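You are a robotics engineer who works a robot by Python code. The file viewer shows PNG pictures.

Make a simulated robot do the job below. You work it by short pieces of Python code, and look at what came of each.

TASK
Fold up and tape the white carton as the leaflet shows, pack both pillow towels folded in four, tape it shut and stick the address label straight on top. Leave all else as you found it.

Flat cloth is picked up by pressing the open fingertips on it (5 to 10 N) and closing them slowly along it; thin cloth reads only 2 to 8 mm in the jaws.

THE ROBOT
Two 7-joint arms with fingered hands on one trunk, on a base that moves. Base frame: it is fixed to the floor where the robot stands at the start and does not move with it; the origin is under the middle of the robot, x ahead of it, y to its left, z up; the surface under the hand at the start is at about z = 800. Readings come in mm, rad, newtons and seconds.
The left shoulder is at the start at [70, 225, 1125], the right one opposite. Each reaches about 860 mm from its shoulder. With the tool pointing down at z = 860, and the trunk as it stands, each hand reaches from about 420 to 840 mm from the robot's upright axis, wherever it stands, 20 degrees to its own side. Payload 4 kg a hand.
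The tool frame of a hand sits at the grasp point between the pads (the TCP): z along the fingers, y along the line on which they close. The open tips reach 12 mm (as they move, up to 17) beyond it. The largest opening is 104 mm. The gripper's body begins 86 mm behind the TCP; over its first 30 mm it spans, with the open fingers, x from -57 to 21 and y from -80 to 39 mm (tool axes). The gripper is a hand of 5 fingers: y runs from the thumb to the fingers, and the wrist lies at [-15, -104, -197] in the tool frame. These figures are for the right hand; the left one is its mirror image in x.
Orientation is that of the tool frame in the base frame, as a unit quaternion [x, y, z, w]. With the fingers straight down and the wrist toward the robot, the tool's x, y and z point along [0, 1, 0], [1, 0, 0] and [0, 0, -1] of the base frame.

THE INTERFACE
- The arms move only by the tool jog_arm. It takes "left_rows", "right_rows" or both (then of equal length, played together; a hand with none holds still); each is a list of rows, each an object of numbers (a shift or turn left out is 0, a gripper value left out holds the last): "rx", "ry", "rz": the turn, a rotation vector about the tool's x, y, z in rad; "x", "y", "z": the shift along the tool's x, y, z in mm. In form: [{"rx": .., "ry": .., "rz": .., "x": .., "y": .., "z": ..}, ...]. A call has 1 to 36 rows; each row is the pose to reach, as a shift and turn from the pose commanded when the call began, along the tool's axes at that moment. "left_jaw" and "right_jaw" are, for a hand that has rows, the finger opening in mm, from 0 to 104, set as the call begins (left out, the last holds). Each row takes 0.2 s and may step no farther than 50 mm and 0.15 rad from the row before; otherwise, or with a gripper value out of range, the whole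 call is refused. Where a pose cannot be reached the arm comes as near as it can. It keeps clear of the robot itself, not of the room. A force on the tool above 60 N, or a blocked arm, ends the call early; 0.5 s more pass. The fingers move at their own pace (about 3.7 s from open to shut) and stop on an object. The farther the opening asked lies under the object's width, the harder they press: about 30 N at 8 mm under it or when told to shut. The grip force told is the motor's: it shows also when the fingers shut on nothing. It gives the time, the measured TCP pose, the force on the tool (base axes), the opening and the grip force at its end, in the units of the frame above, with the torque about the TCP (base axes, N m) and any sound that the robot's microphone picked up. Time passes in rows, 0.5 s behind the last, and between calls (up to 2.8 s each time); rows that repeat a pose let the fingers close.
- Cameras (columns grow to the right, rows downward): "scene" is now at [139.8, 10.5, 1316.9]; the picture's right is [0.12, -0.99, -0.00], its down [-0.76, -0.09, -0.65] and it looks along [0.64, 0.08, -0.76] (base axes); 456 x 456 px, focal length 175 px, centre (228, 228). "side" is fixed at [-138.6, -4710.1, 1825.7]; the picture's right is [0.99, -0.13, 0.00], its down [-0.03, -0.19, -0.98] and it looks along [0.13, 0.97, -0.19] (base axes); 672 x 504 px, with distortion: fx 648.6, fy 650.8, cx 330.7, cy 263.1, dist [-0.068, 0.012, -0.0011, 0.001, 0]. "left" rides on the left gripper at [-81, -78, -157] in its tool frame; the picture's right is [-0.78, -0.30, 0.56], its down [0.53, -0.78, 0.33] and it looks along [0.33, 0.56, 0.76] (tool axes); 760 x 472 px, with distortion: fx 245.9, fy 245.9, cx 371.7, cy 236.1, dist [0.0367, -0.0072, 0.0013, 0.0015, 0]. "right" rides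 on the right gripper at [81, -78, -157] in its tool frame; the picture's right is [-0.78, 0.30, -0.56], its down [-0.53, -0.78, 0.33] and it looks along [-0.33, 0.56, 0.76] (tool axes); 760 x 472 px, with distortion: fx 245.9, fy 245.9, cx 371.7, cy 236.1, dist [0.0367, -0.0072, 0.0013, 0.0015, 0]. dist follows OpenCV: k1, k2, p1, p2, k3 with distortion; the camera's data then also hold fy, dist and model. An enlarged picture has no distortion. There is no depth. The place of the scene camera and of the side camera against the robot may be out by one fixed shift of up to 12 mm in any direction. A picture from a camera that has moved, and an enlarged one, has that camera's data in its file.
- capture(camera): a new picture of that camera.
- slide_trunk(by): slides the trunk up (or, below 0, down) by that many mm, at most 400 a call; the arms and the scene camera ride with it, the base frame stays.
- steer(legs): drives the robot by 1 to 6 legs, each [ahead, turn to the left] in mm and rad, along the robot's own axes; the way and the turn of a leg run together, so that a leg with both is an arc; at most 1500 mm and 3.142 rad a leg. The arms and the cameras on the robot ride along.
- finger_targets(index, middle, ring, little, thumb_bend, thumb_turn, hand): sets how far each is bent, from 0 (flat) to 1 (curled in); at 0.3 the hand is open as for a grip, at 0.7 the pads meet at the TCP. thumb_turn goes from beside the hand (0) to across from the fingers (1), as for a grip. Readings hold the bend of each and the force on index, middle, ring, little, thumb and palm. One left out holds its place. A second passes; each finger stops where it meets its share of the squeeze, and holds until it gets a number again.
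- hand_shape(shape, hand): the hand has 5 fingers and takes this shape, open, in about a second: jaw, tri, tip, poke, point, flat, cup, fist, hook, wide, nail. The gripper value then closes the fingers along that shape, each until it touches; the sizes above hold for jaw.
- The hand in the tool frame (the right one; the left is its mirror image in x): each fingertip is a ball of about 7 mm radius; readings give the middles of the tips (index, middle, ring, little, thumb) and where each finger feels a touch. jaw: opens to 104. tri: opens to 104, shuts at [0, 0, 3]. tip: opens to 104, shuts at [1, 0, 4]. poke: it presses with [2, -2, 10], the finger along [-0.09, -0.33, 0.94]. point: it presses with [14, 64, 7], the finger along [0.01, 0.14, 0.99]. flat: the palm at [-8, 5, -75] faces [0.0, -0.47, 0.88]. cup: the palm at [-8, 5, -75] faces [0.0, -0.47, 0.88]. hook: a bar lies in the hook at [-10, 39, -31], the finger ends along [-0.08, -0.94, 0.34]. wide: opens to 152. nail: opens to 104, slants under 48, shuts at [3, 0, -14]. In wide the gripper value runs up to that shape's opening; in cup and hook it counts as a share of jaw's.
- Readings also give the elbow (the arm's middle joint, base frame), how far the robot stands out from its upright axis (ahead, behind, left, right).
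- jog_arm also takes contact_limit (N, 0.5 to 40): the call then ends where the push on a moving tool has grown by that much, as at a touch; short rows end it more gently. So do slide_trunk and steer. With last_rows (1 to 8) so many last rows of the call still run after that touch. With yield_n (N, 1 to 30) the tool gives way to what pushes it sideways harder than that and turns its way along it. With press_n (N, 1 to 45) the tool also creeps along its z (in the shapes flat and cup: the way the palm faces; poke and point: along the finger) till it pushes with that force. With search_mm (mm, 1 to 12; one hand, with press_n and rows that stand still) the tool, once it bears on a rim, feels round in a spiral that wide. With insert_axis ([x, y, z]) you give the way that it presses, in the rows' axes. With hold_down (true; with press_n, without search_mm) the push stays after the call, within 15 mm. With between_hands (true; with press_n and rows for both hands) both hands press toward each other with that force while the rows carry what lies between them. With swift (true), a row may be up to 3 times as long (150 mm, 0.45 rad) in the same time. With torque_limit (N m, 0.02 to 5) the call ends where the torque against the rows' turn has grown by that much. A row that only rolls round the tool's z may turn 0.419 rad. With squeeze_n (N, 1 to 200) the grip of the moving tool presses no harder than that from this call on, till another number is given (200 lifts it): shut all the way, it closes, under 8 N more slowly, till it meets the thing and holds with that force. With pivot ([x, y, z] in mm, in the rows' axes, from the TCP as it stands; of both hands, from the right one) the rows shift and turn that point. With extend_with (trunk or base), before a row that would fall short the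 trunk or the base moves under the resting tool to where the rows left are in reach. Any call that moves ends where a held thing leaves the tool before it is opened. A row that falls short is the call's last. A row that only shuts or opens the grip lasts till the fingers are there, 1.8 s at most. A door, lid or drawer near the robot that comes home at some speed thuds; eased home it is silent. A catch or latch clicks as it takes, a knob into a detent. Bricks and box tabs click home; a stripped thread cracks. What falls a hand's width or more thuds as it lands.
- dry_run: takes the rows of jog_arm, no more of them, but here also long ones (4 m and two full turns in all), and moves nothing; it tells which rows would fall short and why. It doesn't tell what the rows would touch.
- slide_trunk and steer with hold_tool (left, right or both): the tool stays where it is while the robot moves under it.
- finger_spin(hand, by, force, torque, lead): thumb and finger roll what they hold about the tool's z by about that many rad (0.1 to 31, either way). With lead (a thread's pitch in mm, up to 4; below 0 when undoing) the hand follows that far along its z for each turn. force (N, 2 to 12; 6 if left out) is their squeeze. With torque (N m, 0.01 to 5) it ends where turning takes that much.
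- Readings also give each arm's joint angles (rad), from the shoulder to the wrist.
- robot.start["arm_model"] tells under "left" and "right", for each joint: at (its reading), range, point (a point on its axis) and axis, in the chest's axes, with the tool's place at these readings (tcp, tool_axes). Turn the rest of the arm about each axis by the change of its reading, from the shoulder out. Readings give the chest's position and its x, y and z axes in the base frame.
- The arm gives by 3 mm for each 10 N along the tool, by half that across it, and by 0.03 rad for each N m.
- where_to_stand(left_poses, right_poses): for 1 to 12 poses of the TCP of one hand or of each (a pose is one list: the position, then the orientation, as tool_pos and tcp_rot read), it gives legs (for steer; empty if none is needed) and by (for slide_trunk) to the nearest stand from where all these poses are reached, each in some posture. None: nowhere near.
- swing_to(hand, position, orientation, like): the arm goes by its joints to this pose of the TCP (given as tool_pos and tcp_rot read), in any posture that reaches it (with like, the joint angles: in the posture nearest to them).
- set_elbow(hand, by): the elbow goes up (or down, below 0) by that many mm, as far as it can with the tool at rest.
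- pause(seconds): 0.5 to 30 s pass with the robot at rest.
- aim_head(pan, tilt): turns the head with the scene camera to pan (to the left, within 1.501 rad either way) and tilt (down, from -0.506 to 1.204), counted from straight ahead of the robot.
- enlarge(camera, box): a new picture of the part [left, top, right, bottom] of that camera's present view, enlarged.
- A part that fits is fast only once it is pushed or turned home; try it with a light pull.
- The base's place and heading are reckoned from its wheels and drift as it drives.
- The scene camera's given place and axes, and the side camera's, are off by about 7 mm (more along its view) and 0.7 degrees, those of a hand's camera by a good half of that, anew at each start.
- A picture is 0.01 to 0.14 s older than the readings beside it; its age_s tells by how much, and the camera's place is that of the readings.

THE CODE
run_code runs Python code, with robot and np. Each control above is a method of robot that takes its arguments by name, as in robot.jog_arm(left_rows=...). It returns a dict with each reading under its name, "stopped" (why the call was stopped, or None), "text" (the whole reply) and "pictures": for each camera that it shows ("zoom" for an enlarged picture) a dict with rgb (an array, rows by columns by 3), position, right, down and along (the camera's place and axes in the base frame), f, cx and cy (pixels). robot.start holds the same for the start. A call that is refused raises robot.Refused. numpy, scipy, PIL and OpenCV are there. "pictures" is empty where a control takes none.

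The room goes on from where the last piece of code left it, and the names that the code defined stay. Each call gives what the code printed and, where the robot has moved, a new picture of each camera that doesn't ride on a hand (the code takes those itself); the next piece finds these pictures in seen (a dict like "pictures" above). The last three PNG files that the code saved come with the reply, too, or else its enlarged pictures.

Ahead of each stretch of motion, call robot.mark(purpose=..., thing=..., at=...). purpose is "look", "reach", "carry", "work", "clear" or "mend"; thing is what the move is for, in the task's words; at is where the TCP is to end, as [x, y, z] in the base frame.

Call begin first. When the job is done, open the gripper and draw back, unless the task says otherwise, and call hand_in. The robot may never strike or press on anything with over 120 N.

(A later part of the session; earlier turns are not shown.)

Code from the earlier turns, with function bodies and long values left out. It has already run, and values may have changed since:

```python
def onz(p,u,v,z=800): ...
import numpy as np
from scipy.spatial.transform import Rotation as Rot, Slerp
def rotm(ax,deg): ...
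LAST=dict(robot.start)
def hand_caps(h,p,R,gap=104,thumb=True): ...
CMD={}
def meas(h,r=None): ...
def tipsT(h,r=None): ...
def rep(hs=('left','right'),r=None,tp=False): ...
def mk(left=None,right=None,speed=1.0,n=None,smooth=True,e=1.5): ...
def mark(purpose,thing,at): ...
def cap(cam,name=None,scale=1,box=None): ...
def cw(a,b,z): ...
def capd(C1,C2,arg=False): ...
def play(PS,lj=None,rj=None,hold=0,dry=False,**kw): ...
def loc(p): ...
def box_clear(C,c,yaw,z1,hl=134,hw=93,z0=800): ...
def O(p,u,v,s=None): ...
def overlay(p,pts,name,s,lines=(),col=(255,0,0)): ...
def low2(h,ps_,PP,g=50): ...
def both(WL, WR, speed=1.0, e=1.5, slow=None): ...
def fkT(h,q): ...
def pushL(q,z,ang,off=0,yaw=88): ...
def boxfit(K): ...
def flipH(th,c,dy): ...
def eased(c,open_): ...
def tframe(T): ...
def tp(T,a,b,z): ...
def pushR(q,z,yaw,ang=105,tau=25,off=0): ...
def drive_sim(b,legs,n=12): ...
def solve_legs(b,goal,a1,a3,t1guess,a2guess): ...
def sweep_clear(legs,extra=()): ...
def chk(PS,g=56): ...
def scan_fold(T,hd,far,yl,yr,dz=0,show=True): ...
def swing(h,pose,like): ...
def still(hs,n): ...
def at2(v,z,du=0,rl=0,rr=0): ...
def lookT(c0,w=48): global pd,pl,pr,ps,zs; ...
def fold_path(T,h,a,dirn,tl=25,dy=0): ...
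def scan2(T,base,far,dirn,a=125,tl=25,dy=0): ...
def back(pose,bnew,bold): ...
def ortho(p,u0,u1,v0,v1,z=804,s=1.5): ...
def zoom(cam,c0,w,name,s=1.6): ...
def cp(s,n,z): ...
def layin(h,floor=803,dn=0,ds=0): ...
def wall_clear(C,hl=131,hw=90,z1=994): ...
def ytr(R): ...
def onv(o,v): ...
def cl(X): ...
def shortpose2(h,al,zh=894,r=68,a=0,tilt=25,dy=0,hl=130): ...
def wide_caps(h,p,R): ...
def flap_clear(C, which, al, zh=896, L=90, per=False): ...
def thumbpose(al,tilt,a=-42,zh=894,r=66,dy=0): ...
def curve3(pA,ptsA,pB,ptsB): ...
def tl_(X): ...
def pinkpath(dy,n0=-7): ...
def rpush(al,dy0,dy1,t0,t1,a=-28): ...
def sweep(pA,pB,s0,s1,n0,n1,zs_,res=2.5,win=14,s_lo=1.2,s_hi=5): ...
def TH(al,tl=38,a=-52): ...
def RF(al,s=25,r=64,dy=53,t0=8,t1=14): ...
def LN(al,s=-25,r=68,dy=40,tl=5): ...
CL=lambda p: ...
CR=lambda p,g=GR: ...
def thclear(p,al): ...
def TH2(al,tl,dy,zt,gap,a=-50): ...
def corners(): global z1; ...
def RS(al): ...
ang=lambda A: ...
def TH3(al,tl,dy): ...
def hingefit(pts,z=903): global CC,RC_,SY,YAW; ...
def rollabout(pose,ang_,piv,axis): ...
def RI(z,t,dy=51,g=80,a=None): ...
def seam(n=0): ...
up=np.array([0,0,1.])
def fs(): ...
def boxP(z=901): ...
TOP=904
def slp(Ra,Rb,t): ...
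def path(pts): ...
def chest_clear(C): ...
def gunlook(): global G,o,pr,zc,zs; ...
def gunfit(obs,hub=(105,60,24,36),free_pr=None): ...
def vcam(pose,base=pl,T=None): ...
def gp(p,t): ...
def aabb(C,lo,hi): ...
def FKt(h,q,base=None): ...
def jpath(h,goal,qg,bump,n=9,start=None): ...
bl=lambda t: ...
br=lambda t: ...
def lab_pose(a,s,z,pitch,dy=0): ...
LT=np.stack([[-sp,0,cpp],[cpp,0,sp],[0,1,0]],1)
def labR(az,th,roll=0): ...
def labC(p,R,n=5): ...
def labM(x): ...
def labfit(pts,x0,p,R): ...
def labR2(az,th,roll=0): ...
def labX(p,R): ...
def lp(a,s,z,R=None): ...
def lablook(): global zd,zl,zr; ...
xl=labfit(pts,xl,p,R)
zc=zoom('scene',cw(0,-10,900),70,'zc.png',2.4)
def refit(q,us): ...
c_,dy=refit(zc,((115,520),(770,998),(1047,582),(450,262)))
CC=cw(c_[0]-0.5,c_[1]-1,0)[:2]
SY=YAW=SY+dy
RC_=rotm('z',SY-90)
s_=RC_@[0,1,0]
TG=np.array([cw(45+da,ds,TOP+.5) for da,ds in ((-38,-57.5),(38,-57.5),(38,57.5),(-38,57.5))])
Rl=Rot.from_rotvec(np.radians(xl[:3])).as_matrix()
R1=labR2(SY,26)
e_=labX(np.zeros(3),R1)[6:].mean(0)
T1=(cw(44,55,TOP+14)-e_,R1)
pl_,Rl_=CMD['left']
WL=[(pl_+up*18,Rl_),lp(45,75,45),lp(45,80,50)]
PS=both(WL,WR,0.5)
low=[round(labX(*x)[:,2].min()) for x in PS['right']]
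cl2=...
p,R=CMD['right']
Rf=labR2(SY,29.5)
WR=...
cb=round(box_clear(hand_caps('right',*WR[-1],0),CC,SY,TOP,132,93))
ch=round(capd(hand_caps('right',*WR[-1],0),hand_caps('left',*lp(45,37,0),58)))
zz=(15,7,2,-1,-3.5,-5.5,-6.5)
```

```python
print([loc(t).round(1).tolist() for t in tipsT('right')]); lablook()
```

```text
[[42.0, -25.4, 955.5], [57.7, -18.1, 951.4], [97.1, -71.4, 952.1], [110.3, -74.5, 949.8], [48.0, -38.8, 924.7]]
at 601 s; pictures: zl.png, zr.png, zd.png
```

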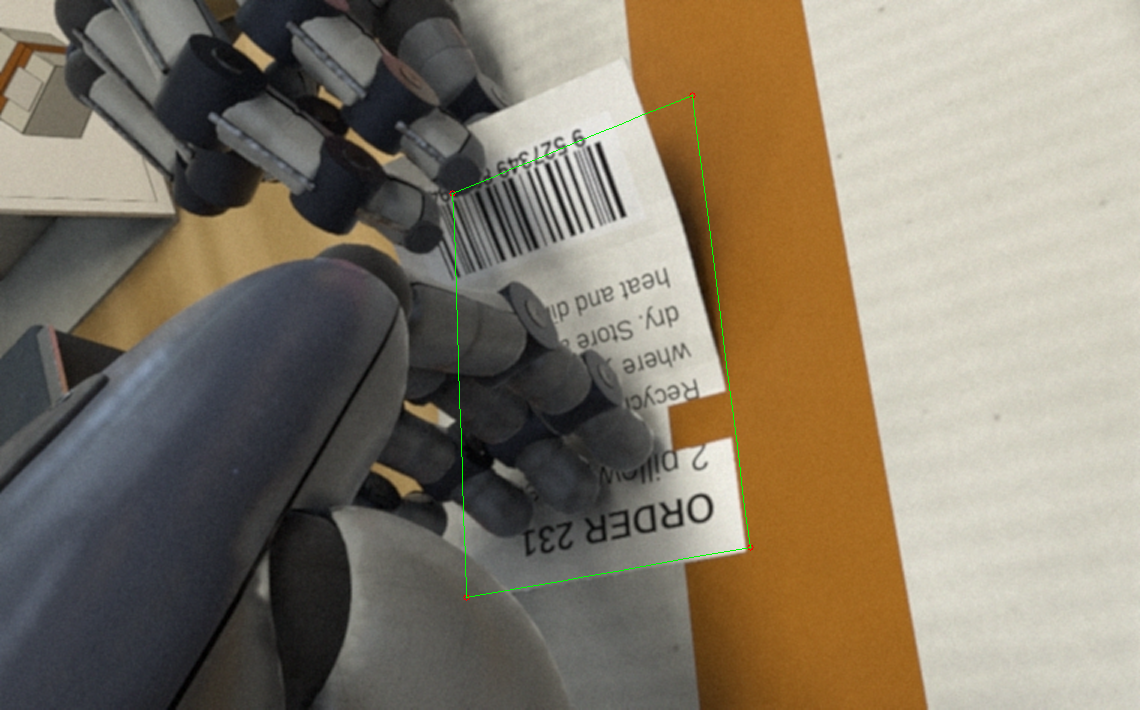

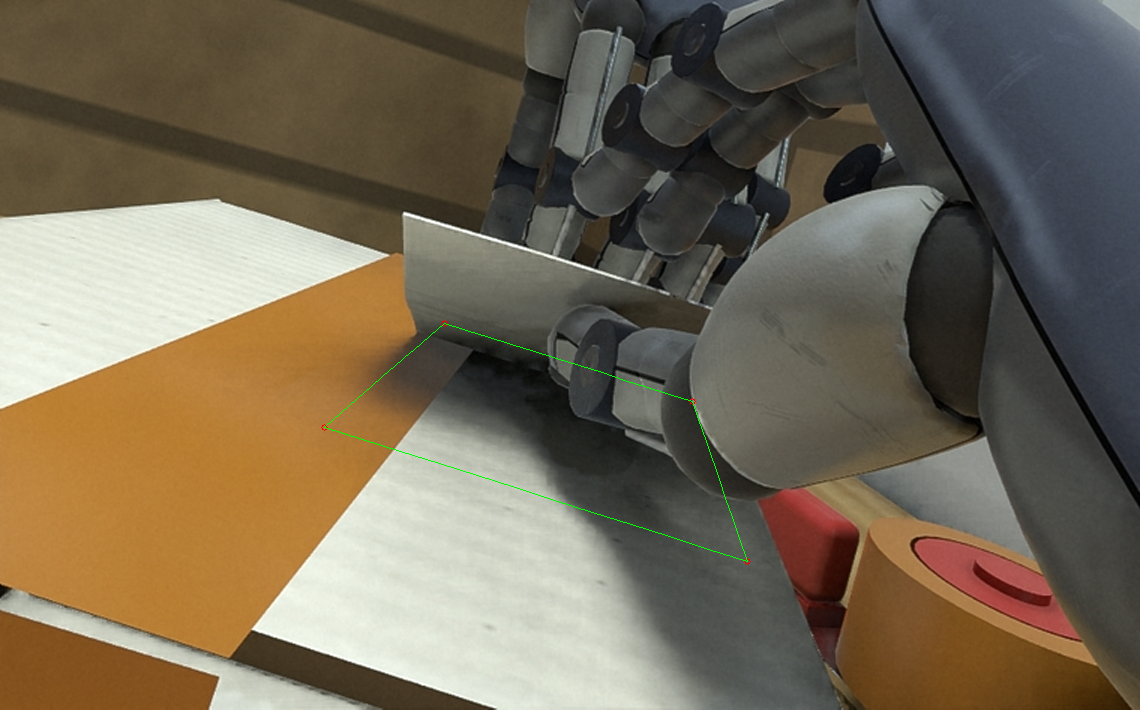

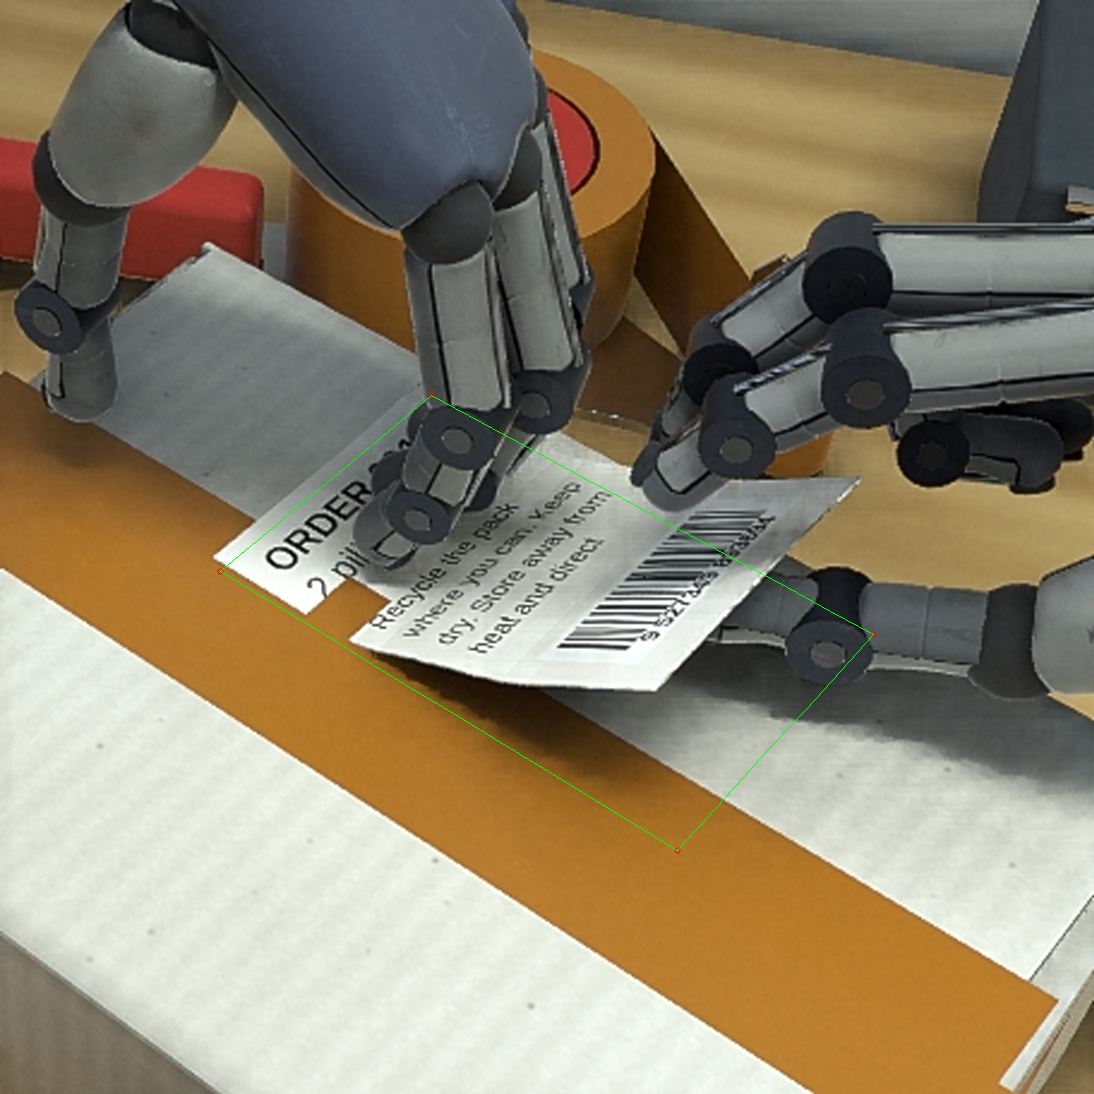

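```python
p,R=CMD['right']
Pr=[(p-s_*d+up*z,R) for d,z in ((4,0),(10,0),(17,0.5),(25,1),(34,2),(42,3),(47,3.5))]
mark('clear','address label',Pr[-1][0])
play({'left':[CMD['left']]*len(Pr),'right':Pr}); rep(); lablook()
```

```text
t 603.2 stopped: None chest z 1077.5 {}
  left tcp [479.8 113.7 922.7] err [ 0.4 -1.2  7.7] aerr 0.021 F [-5.4  4.9 14. ] M [-0.8, -0.81, 0.39] gap 57.8 grip 0.0 ff [0.1, 15.4, 0.1, 0.0, 0.0, 0.1]
    q [1.56, 0.28, -1.38, 1.34, 1.92, -1.46, -0.86] elb [ 279.  382. 1078.]
  right tcp [445.1 -32.  943.2] err [ 0.5 -0.  -0.4] aerr 0.004 F [ 4.2 -0.9  2.5] M [-0.54, -0.04, 0.37] gap 15.1 grip 0.1 ff [0.0, 0.1, 0.0, 0.1, 0.0, 0.0]
    q [1.14, 1.35, -1.6, 2.03, 0.54, 0.73, 0.95] elb [ 283. -491. 1039.]
  >> left joints allow a turn about the tool's z of: [1.222, -3.665]
  >> right joints allow a turn about the tool's z of: [0.698, -4.887]
  >> stops so far: 1, the hardest at 68 N
at 603 s; pictures: scene, side, zl.png, zr.png, zd.png
```

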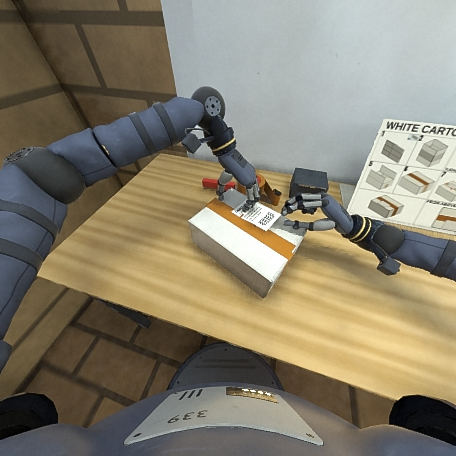

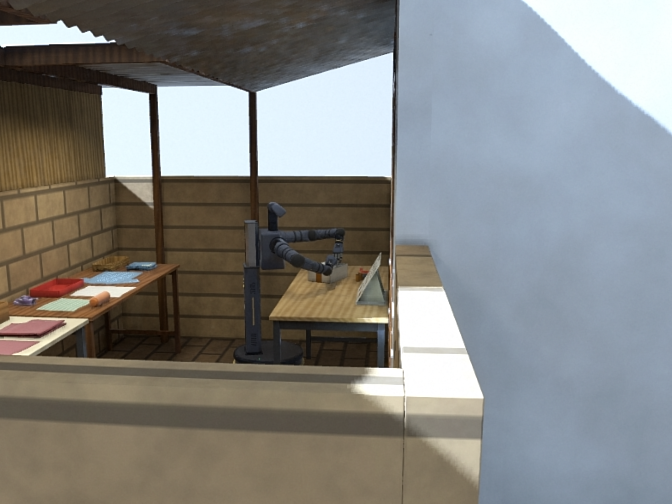

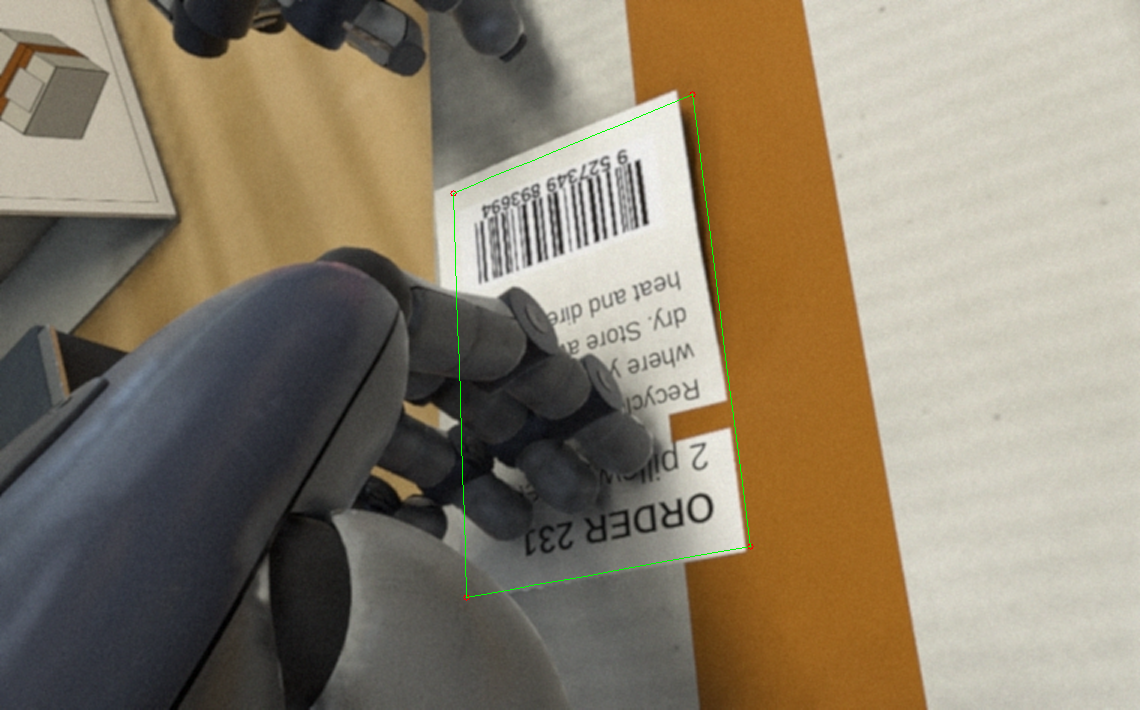

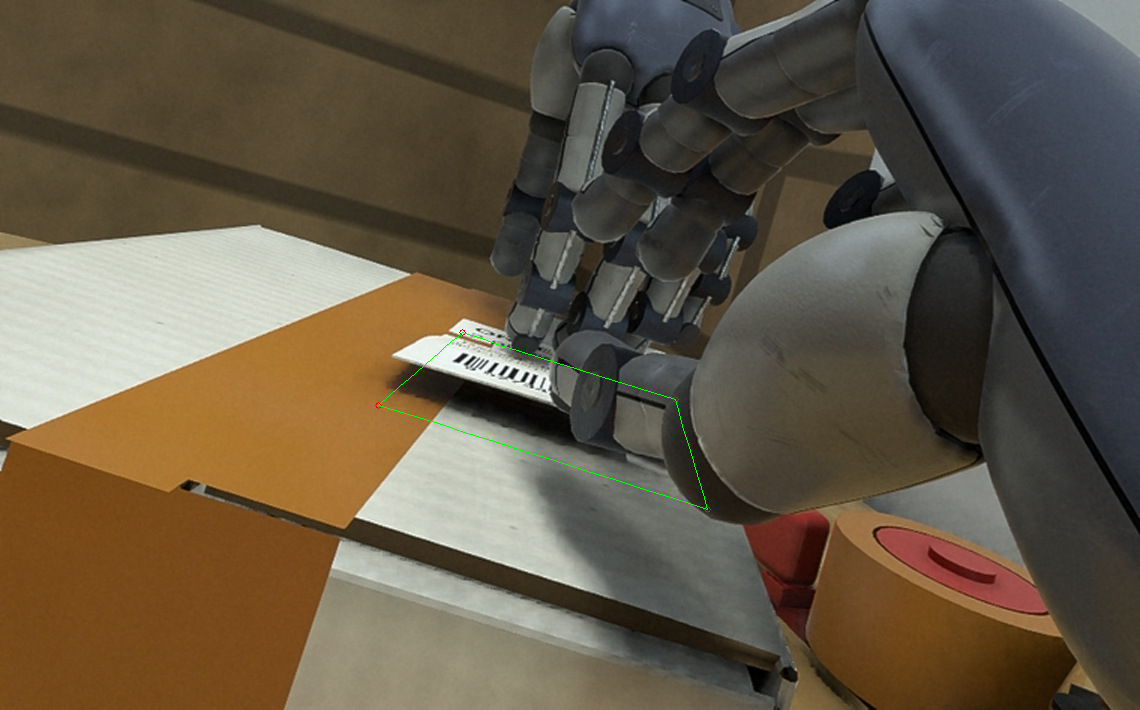

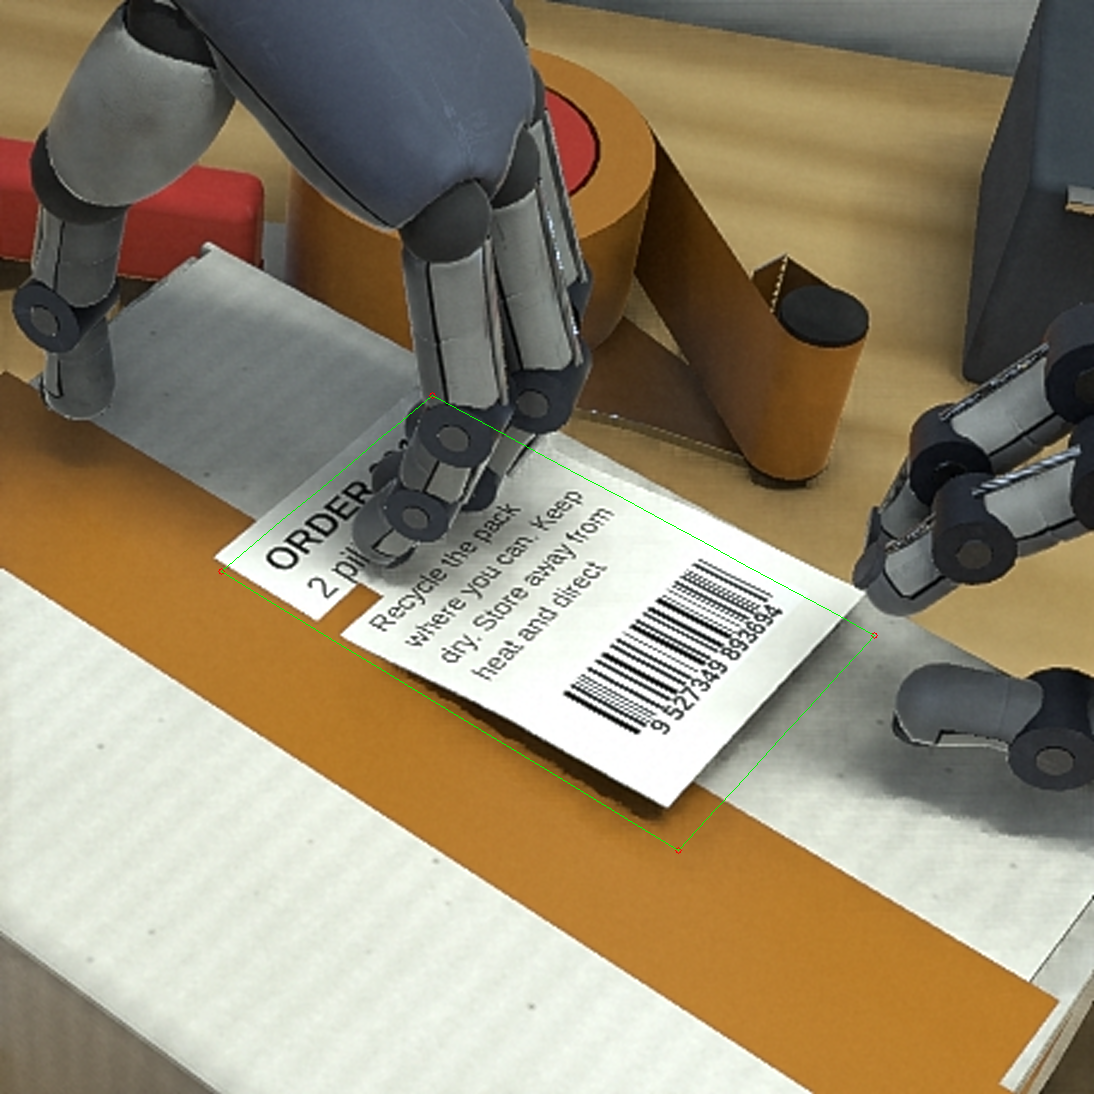

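```python
spots=[(46,0,12),(46,-38,13),(21,-38,9),(21,0,9),(21,38,9),(71,38,9),(71,0,9),(71,-38,9)]
Pl=[]; cur=(45,38)
for a,s,hh in spots:
    Pl+=[lp(cur[0]+(a-cur[0])*.12,cur[1]+(s-cur[1])*.12,hh),lp(a,s,hh-1),lp(a,s,-4),lp(a,s,-4.5)]; cur=(a,s)
p,R=CMD['right']
Pr=mk(None,[(p-s_*60+up*12,R),(cw(62,-215,985),R)],n=8)['right']; Pr+=[Pr[-1]]*(len(Pl)-8)
print(len(Pl),min(round(capd(hand_caps('right',*x,30),hand_caps('left',*y,58))) for x,y in zip(Pr,Pl)),max(np.linalg.norm(b[0]-a[0]) for a,b in zip(Pl[:-1],Pl[1:])).round())
r=play({'left':Pl,'right':Pr},dry=True)
if 'every row' in r['text']:
    mark('work','address label',Pl[-1][0])
    play({'left':Pl,'right':Pr},rj=50); rep(); lablook()
```

```text
32 52 44.0
dry 32 rows: every row is in reach
t 610.8 stopped: None chest z 1073.6 {}
  left tcp [472.5  32.2 922.3] err [ 0.3 -2.7  5.3] aerr 0.015 F [-2.   1.3  9.7] M [-0.54, -0.31, 0.3] gap 57.2 grip 0.1 ff [1.6, 9.5, 0.0, 0.0, 0.0, 0.0]
    q [1.59, 0.11, -1.41, 1.3, 1.91, -1.4, -0.74] elb [ 301.  331. 1083.]
  right tcp [ 398.7 -159.5  983.6] err [ 0.2 -0.3 -1.4] aerr 0.004 F [ 3.9 -0.7  1.3] M [-0.04, 0.08, 0.21] gap 49.4 grip 0.0 ff [0.1, 0.0, 0.1, 0.1, 0.0, 0.0]
    q [1.2, 1.77, -1.62, 2.09, 0.38, 1.03, 1.19] elb [ 164. -536. 1090.]
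  >> left joints allow a turn about the tool's z of: [1.047, -2.967]
  >> right joints allow a turn about the tool's z of: [1.571, -4.363]
  >> stops so far: 1, the hardest at 68 N
at 611 s; pictures: scene, side, zl.png, zr.png, zd.png
```

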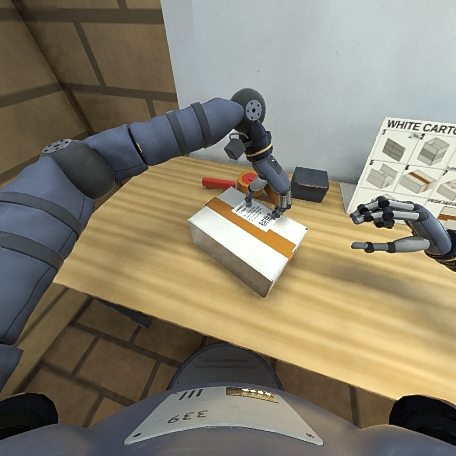

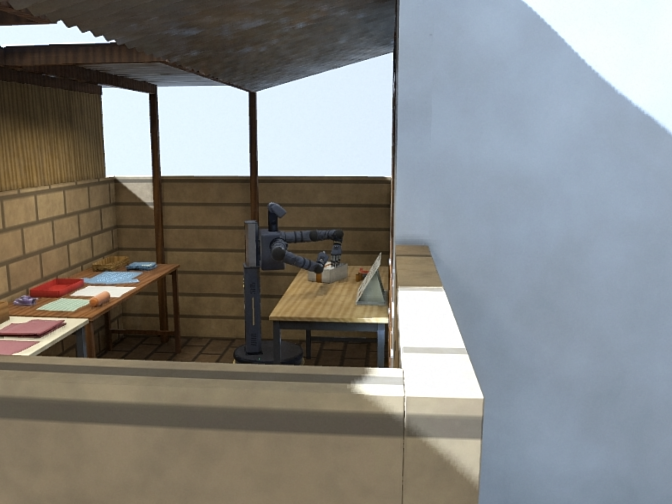

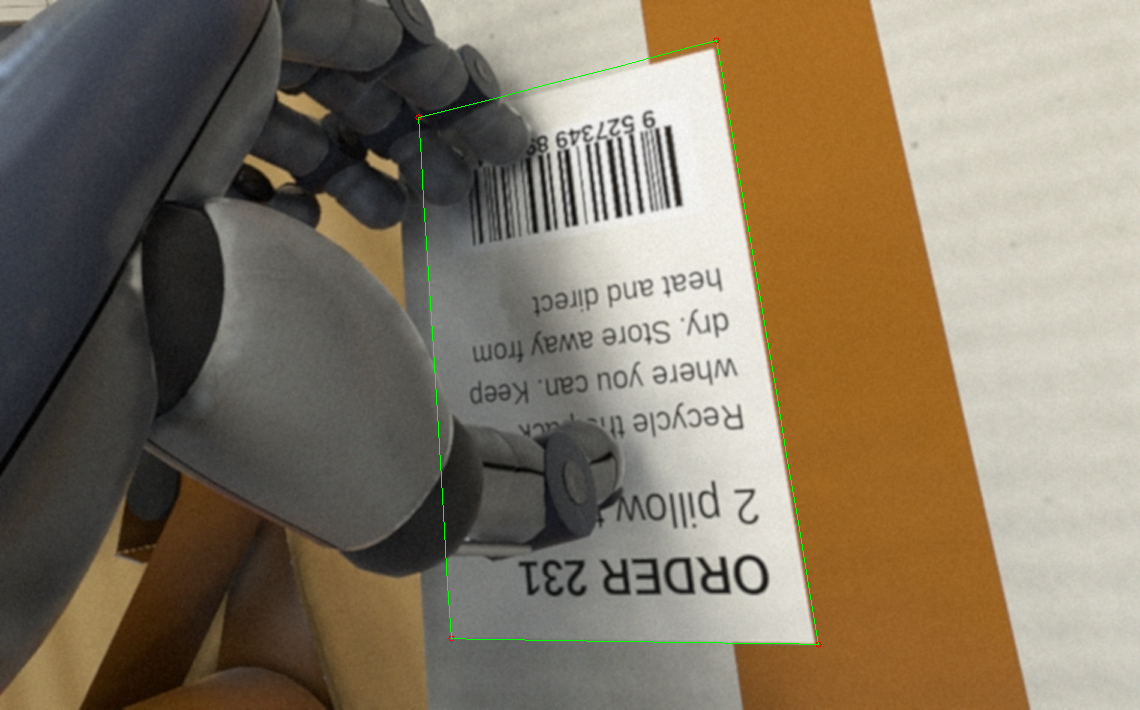

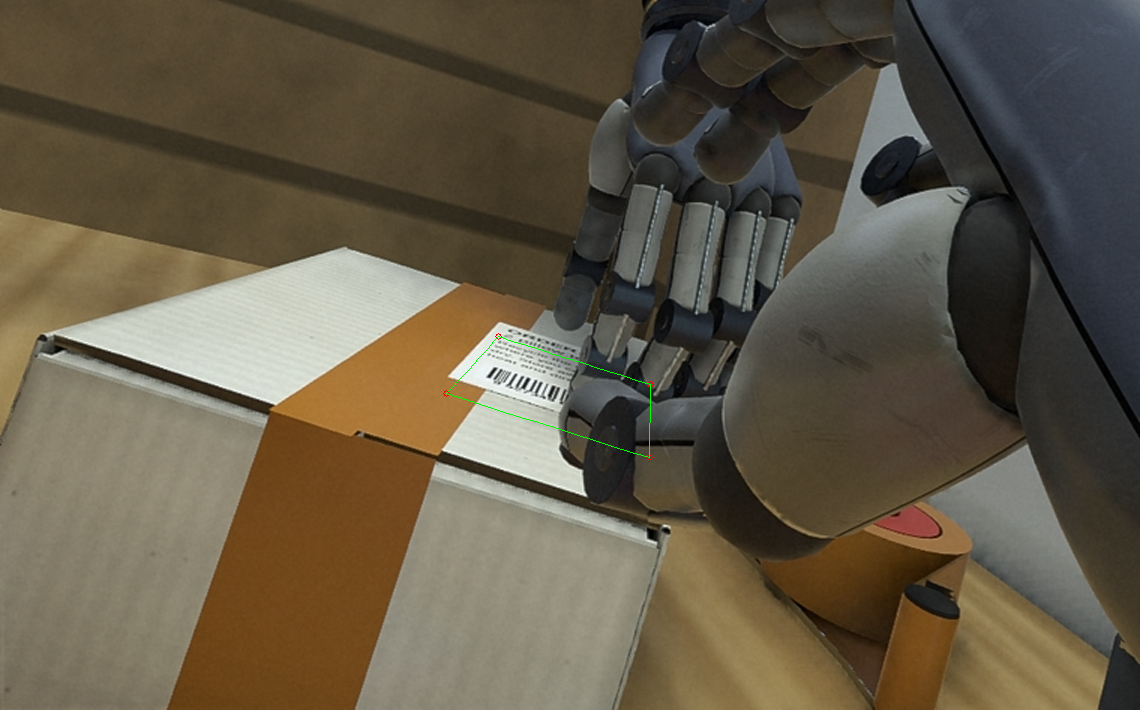

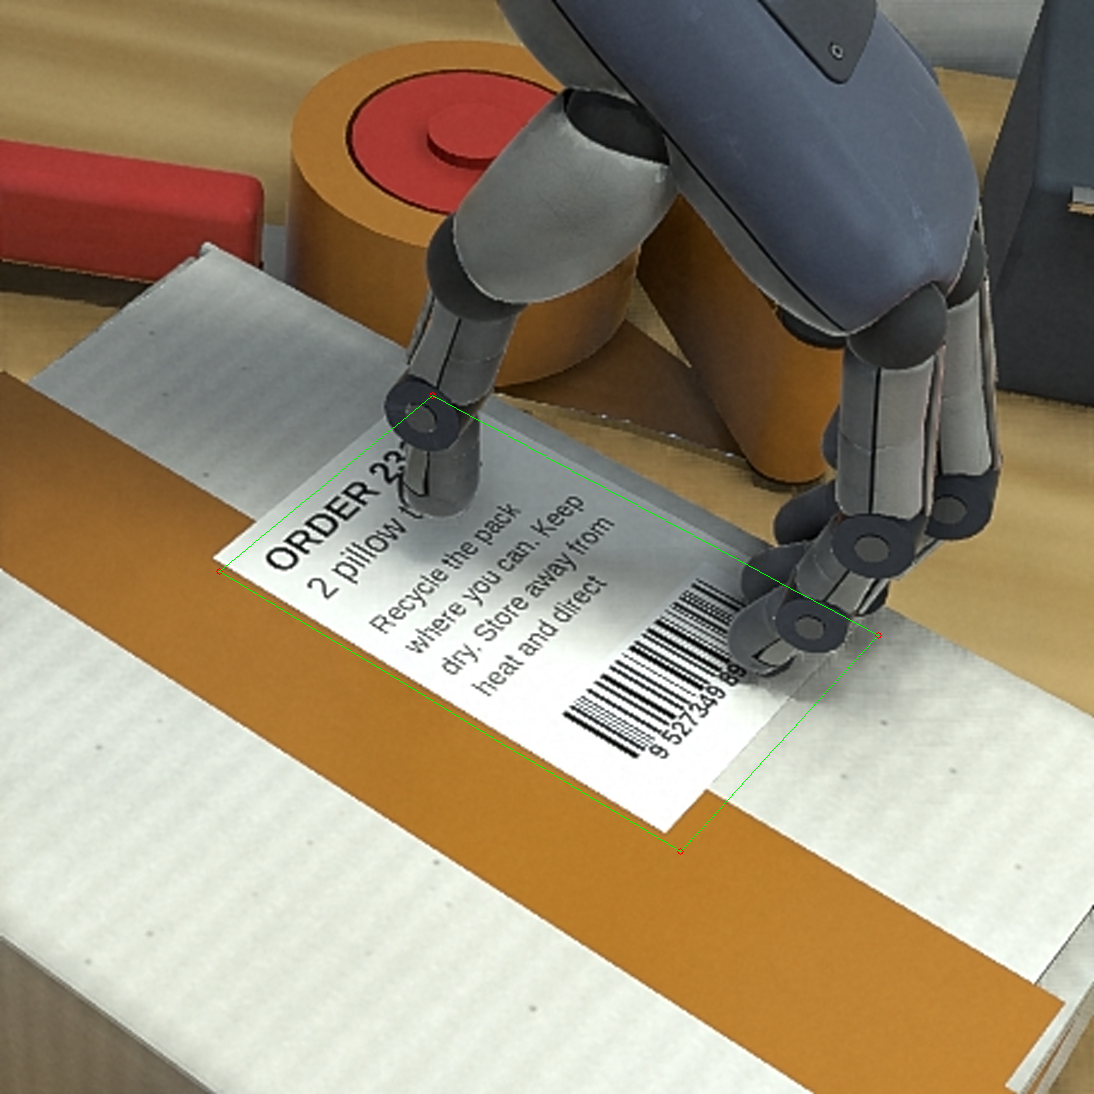

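```python
print(CMD)
print(lp(71,-38,25), lp(60,40,80), lp(40,150,130))
```

```text
{'left': (array([472.2,  35. , 917. ]), array([[ 1. , -0.1, -0. ],
       [-0.1, -1. ,  0.2],
       [-0.1, -0.2, -1. ]])), 'right': (array([ 398.5, -159.2,  985. ]), array([[-1. ,  0.2, -0.1],
       [ 0. ,  0.4,  0.9],
       [ 0.2,  0.9, -0.4]]))}
(array([472.2,  35. , 946.5]), array([[ 1. , -0.1, -0. ],
       [-0.1, -1. ,  0.2],
       [-0.1, -0.2, -1. ]])) (array([ 494. ,  110.7, 1001.5]), array([[ 1. , -0.1, -0. ],
       [-0.1, -1. ,  0.2],
       [-0.1, -0.2, -1. ]])) (array([ 520.7,  219.3, 1051.5]), array([[ 1. , -0.1, -0. ],
       [-0.1, -1. ,  0.2],
       [-0.1, -0.2, -1. ]]))
at 611 s; pictures: none, as the robot has not moved
```

```python
PS=mk(left=[lp(71,-38,12),lp(71,-36,35),lp(62,20,80),lp(60,100,120)])
print(len(PS['left']))
print(chk(PS))
print([np.round(p[0]).tolist() for p in PS['left']])
```

```text
7
left err 0.0 m 0.26 low (112, 0, 8) [1.79, 0.18, -1.34, 0.92, 2.04, -1.75, -1.05]
dry 7 rows: every row is in reach
True
[[472.0, 35.0, 929.0], [474.0, 40.0, 964.0], [481.0, 66.0, 987.0], [489.0, 96.0, 1005.0], [500.0, 126.0, 1022.0], [514.0, 155.0, 1037.0], [518.0, 165.0, 1041.0]]
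at 611 s; pictures: scene, side
```

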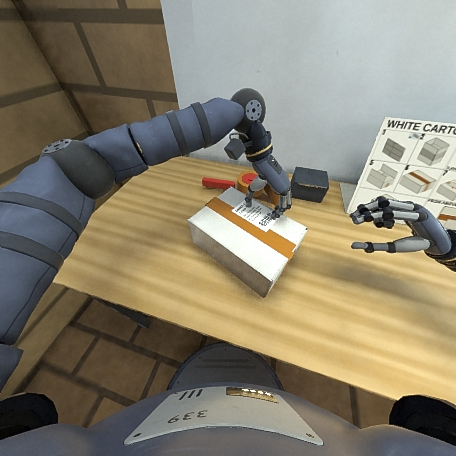

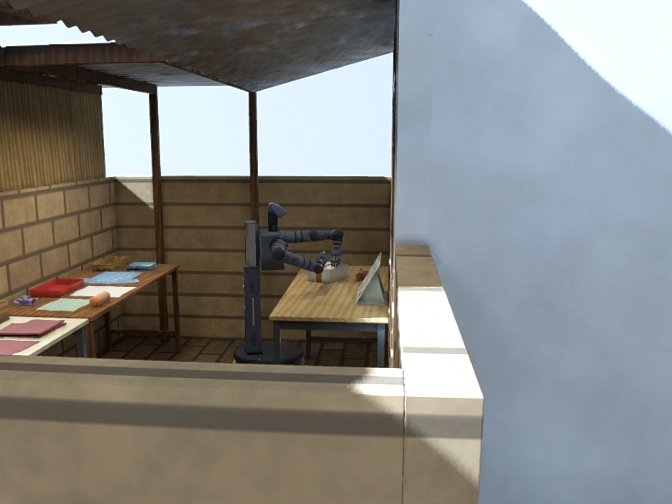

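```python
PS=mk(left=[lp(71,-38,12),lp(71,-36,35),lp(62,20,80),lp(60,100,120)],speed=0.7)
mark('clear','address label',PS['left'][-1][0])
r=play(PS,lj=90)
print(r['text'][:900])
zoom('scene',cw(0,0,900),70,'zc.png',2.4)
cap('left','l.png',1.5)
cap('right','r.png',1.5)
```

```text
t: 613.1
left_tool_pos: [541.8, 53.5, 1041.4]
left_tcp_rot: [0.984, -0.152, -0.013, -0.09]
left_contact_force: [-2.3, 0.1, -1.4]
left_wrist_torque: [-0.08, -0.31, 0.06]
left_finger_gap: 89.7
left_gripper_force: 0.0
left_shape: wide
left_bend: [0.35, 0.35, 0.36, 0.36, 0.36, 0.98]
left_finger forces: [0.0, 0.0, 0.1, 0.0, 0.1, 0.1]
left_fingertips: [[-6.9, 53.0, 4.6], [10.8, 53.8, 4.5], [27.9, 52.5, -0.7], [43.3, 50.7, -16.1], [0.0, -52.7, 3.2]]
left_joint angles: [1.772, 0.182, -1.319, 0.934, 2.023, -1.749, -1.035]
left_elbow: [352.0, 285.0, 1148.1]
right_tool_pos: [357.9, -238.9, 983.5]
right_tcp_rot: [0.163, 0.823, 0.543, -0.035]
right_contact_force: [4.1, -1.5, 1.6]
right_wrist_torque: [-0.21, 0.03, 0.25]
right_finger_gap: 49.4
right_gripper_force: 0.0
right_shape: tri
right_bend: [0.51, 0.51, 0.95, 0.96, 0.51, 1.0]
right_finger forces: [0.0, 0.1, 0.0, 0.0, 0.1, 0.0]
right_fingertips: [
at 613 s; pictures: scene, side, zc.png, l.png, r.png
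```

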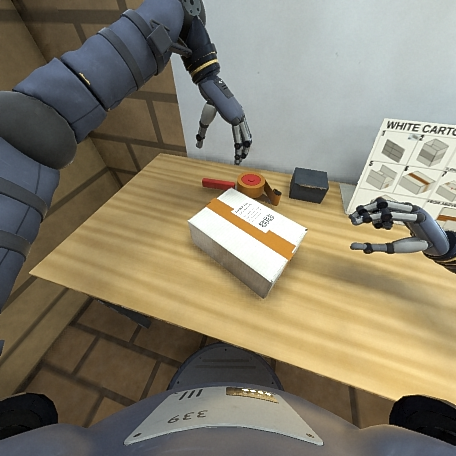

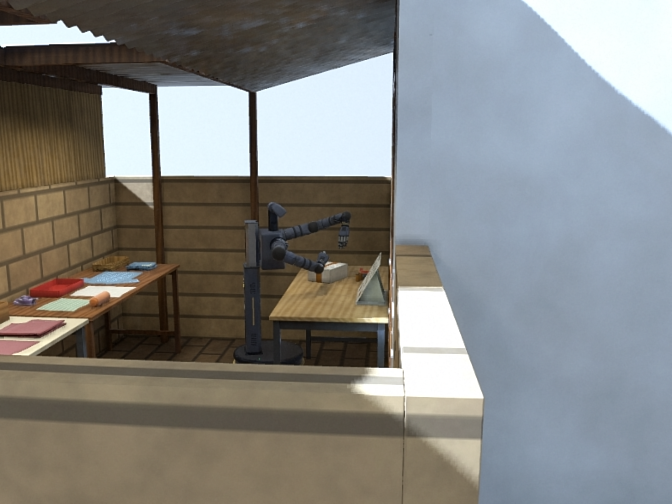

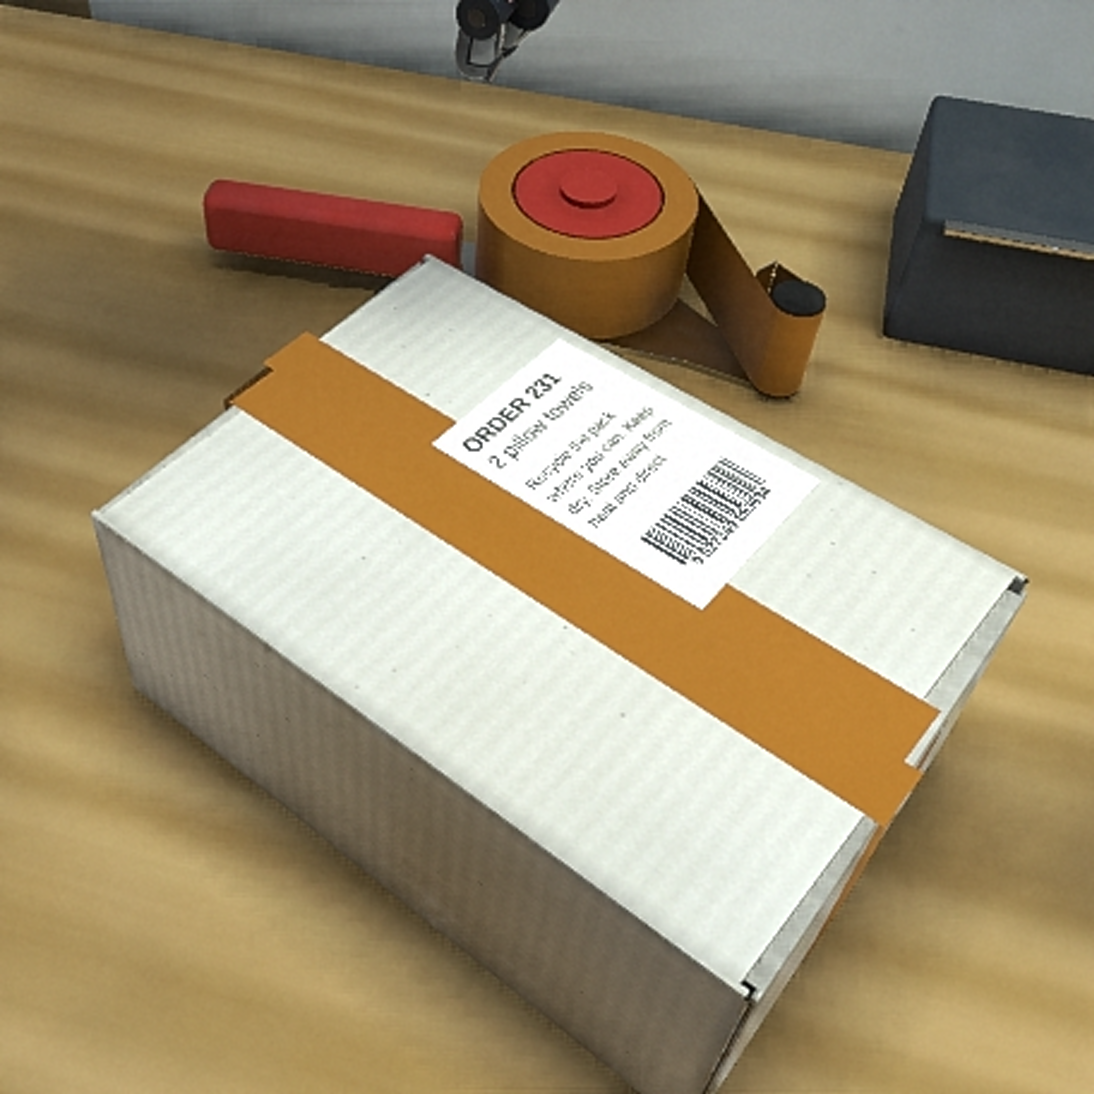

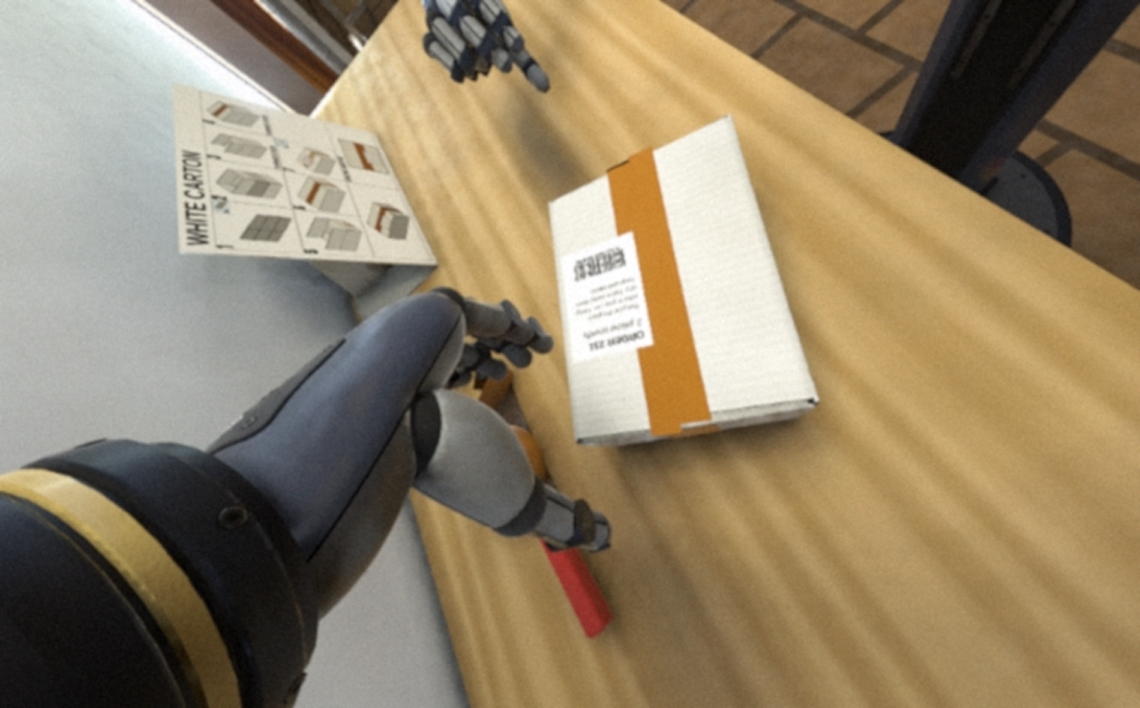

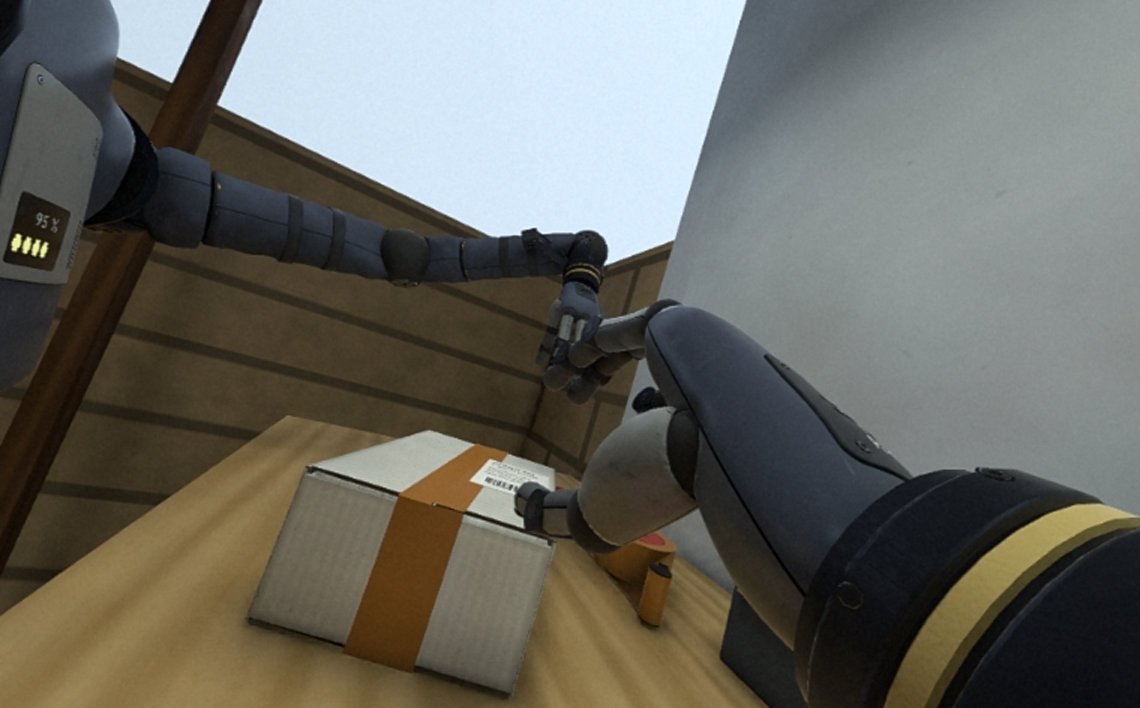

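```python
from PIL import Image
r=robot.enlarge(camera='scene',box=[345,115,456,226]); Image.fromarray(r['pictures']['zoom']['rgb']).resize((900,900),Image.LANCZOS).save('lf1.png')
r=robot.enlarge(camera='left',box=[110,50,300,190]); im=Image.fromarray(r['pictures']['zoom']['rgb']).rotate(-90,expand=True); im.resize((im.width*2,im.height*2),Image.LANCZOS).save('lf2.png')
r=robot.enlarge(camera='left',box=[340,65,570,310]); im=Image.fromarray(r['pictures']['zoom']['rgb']); im.resize((im.width*2,im.height*2),Image.LANCZOS).save('lf3.png')
```

```text
at 613 s; pictures: lf1.png, lf2.png, lf3.png
```

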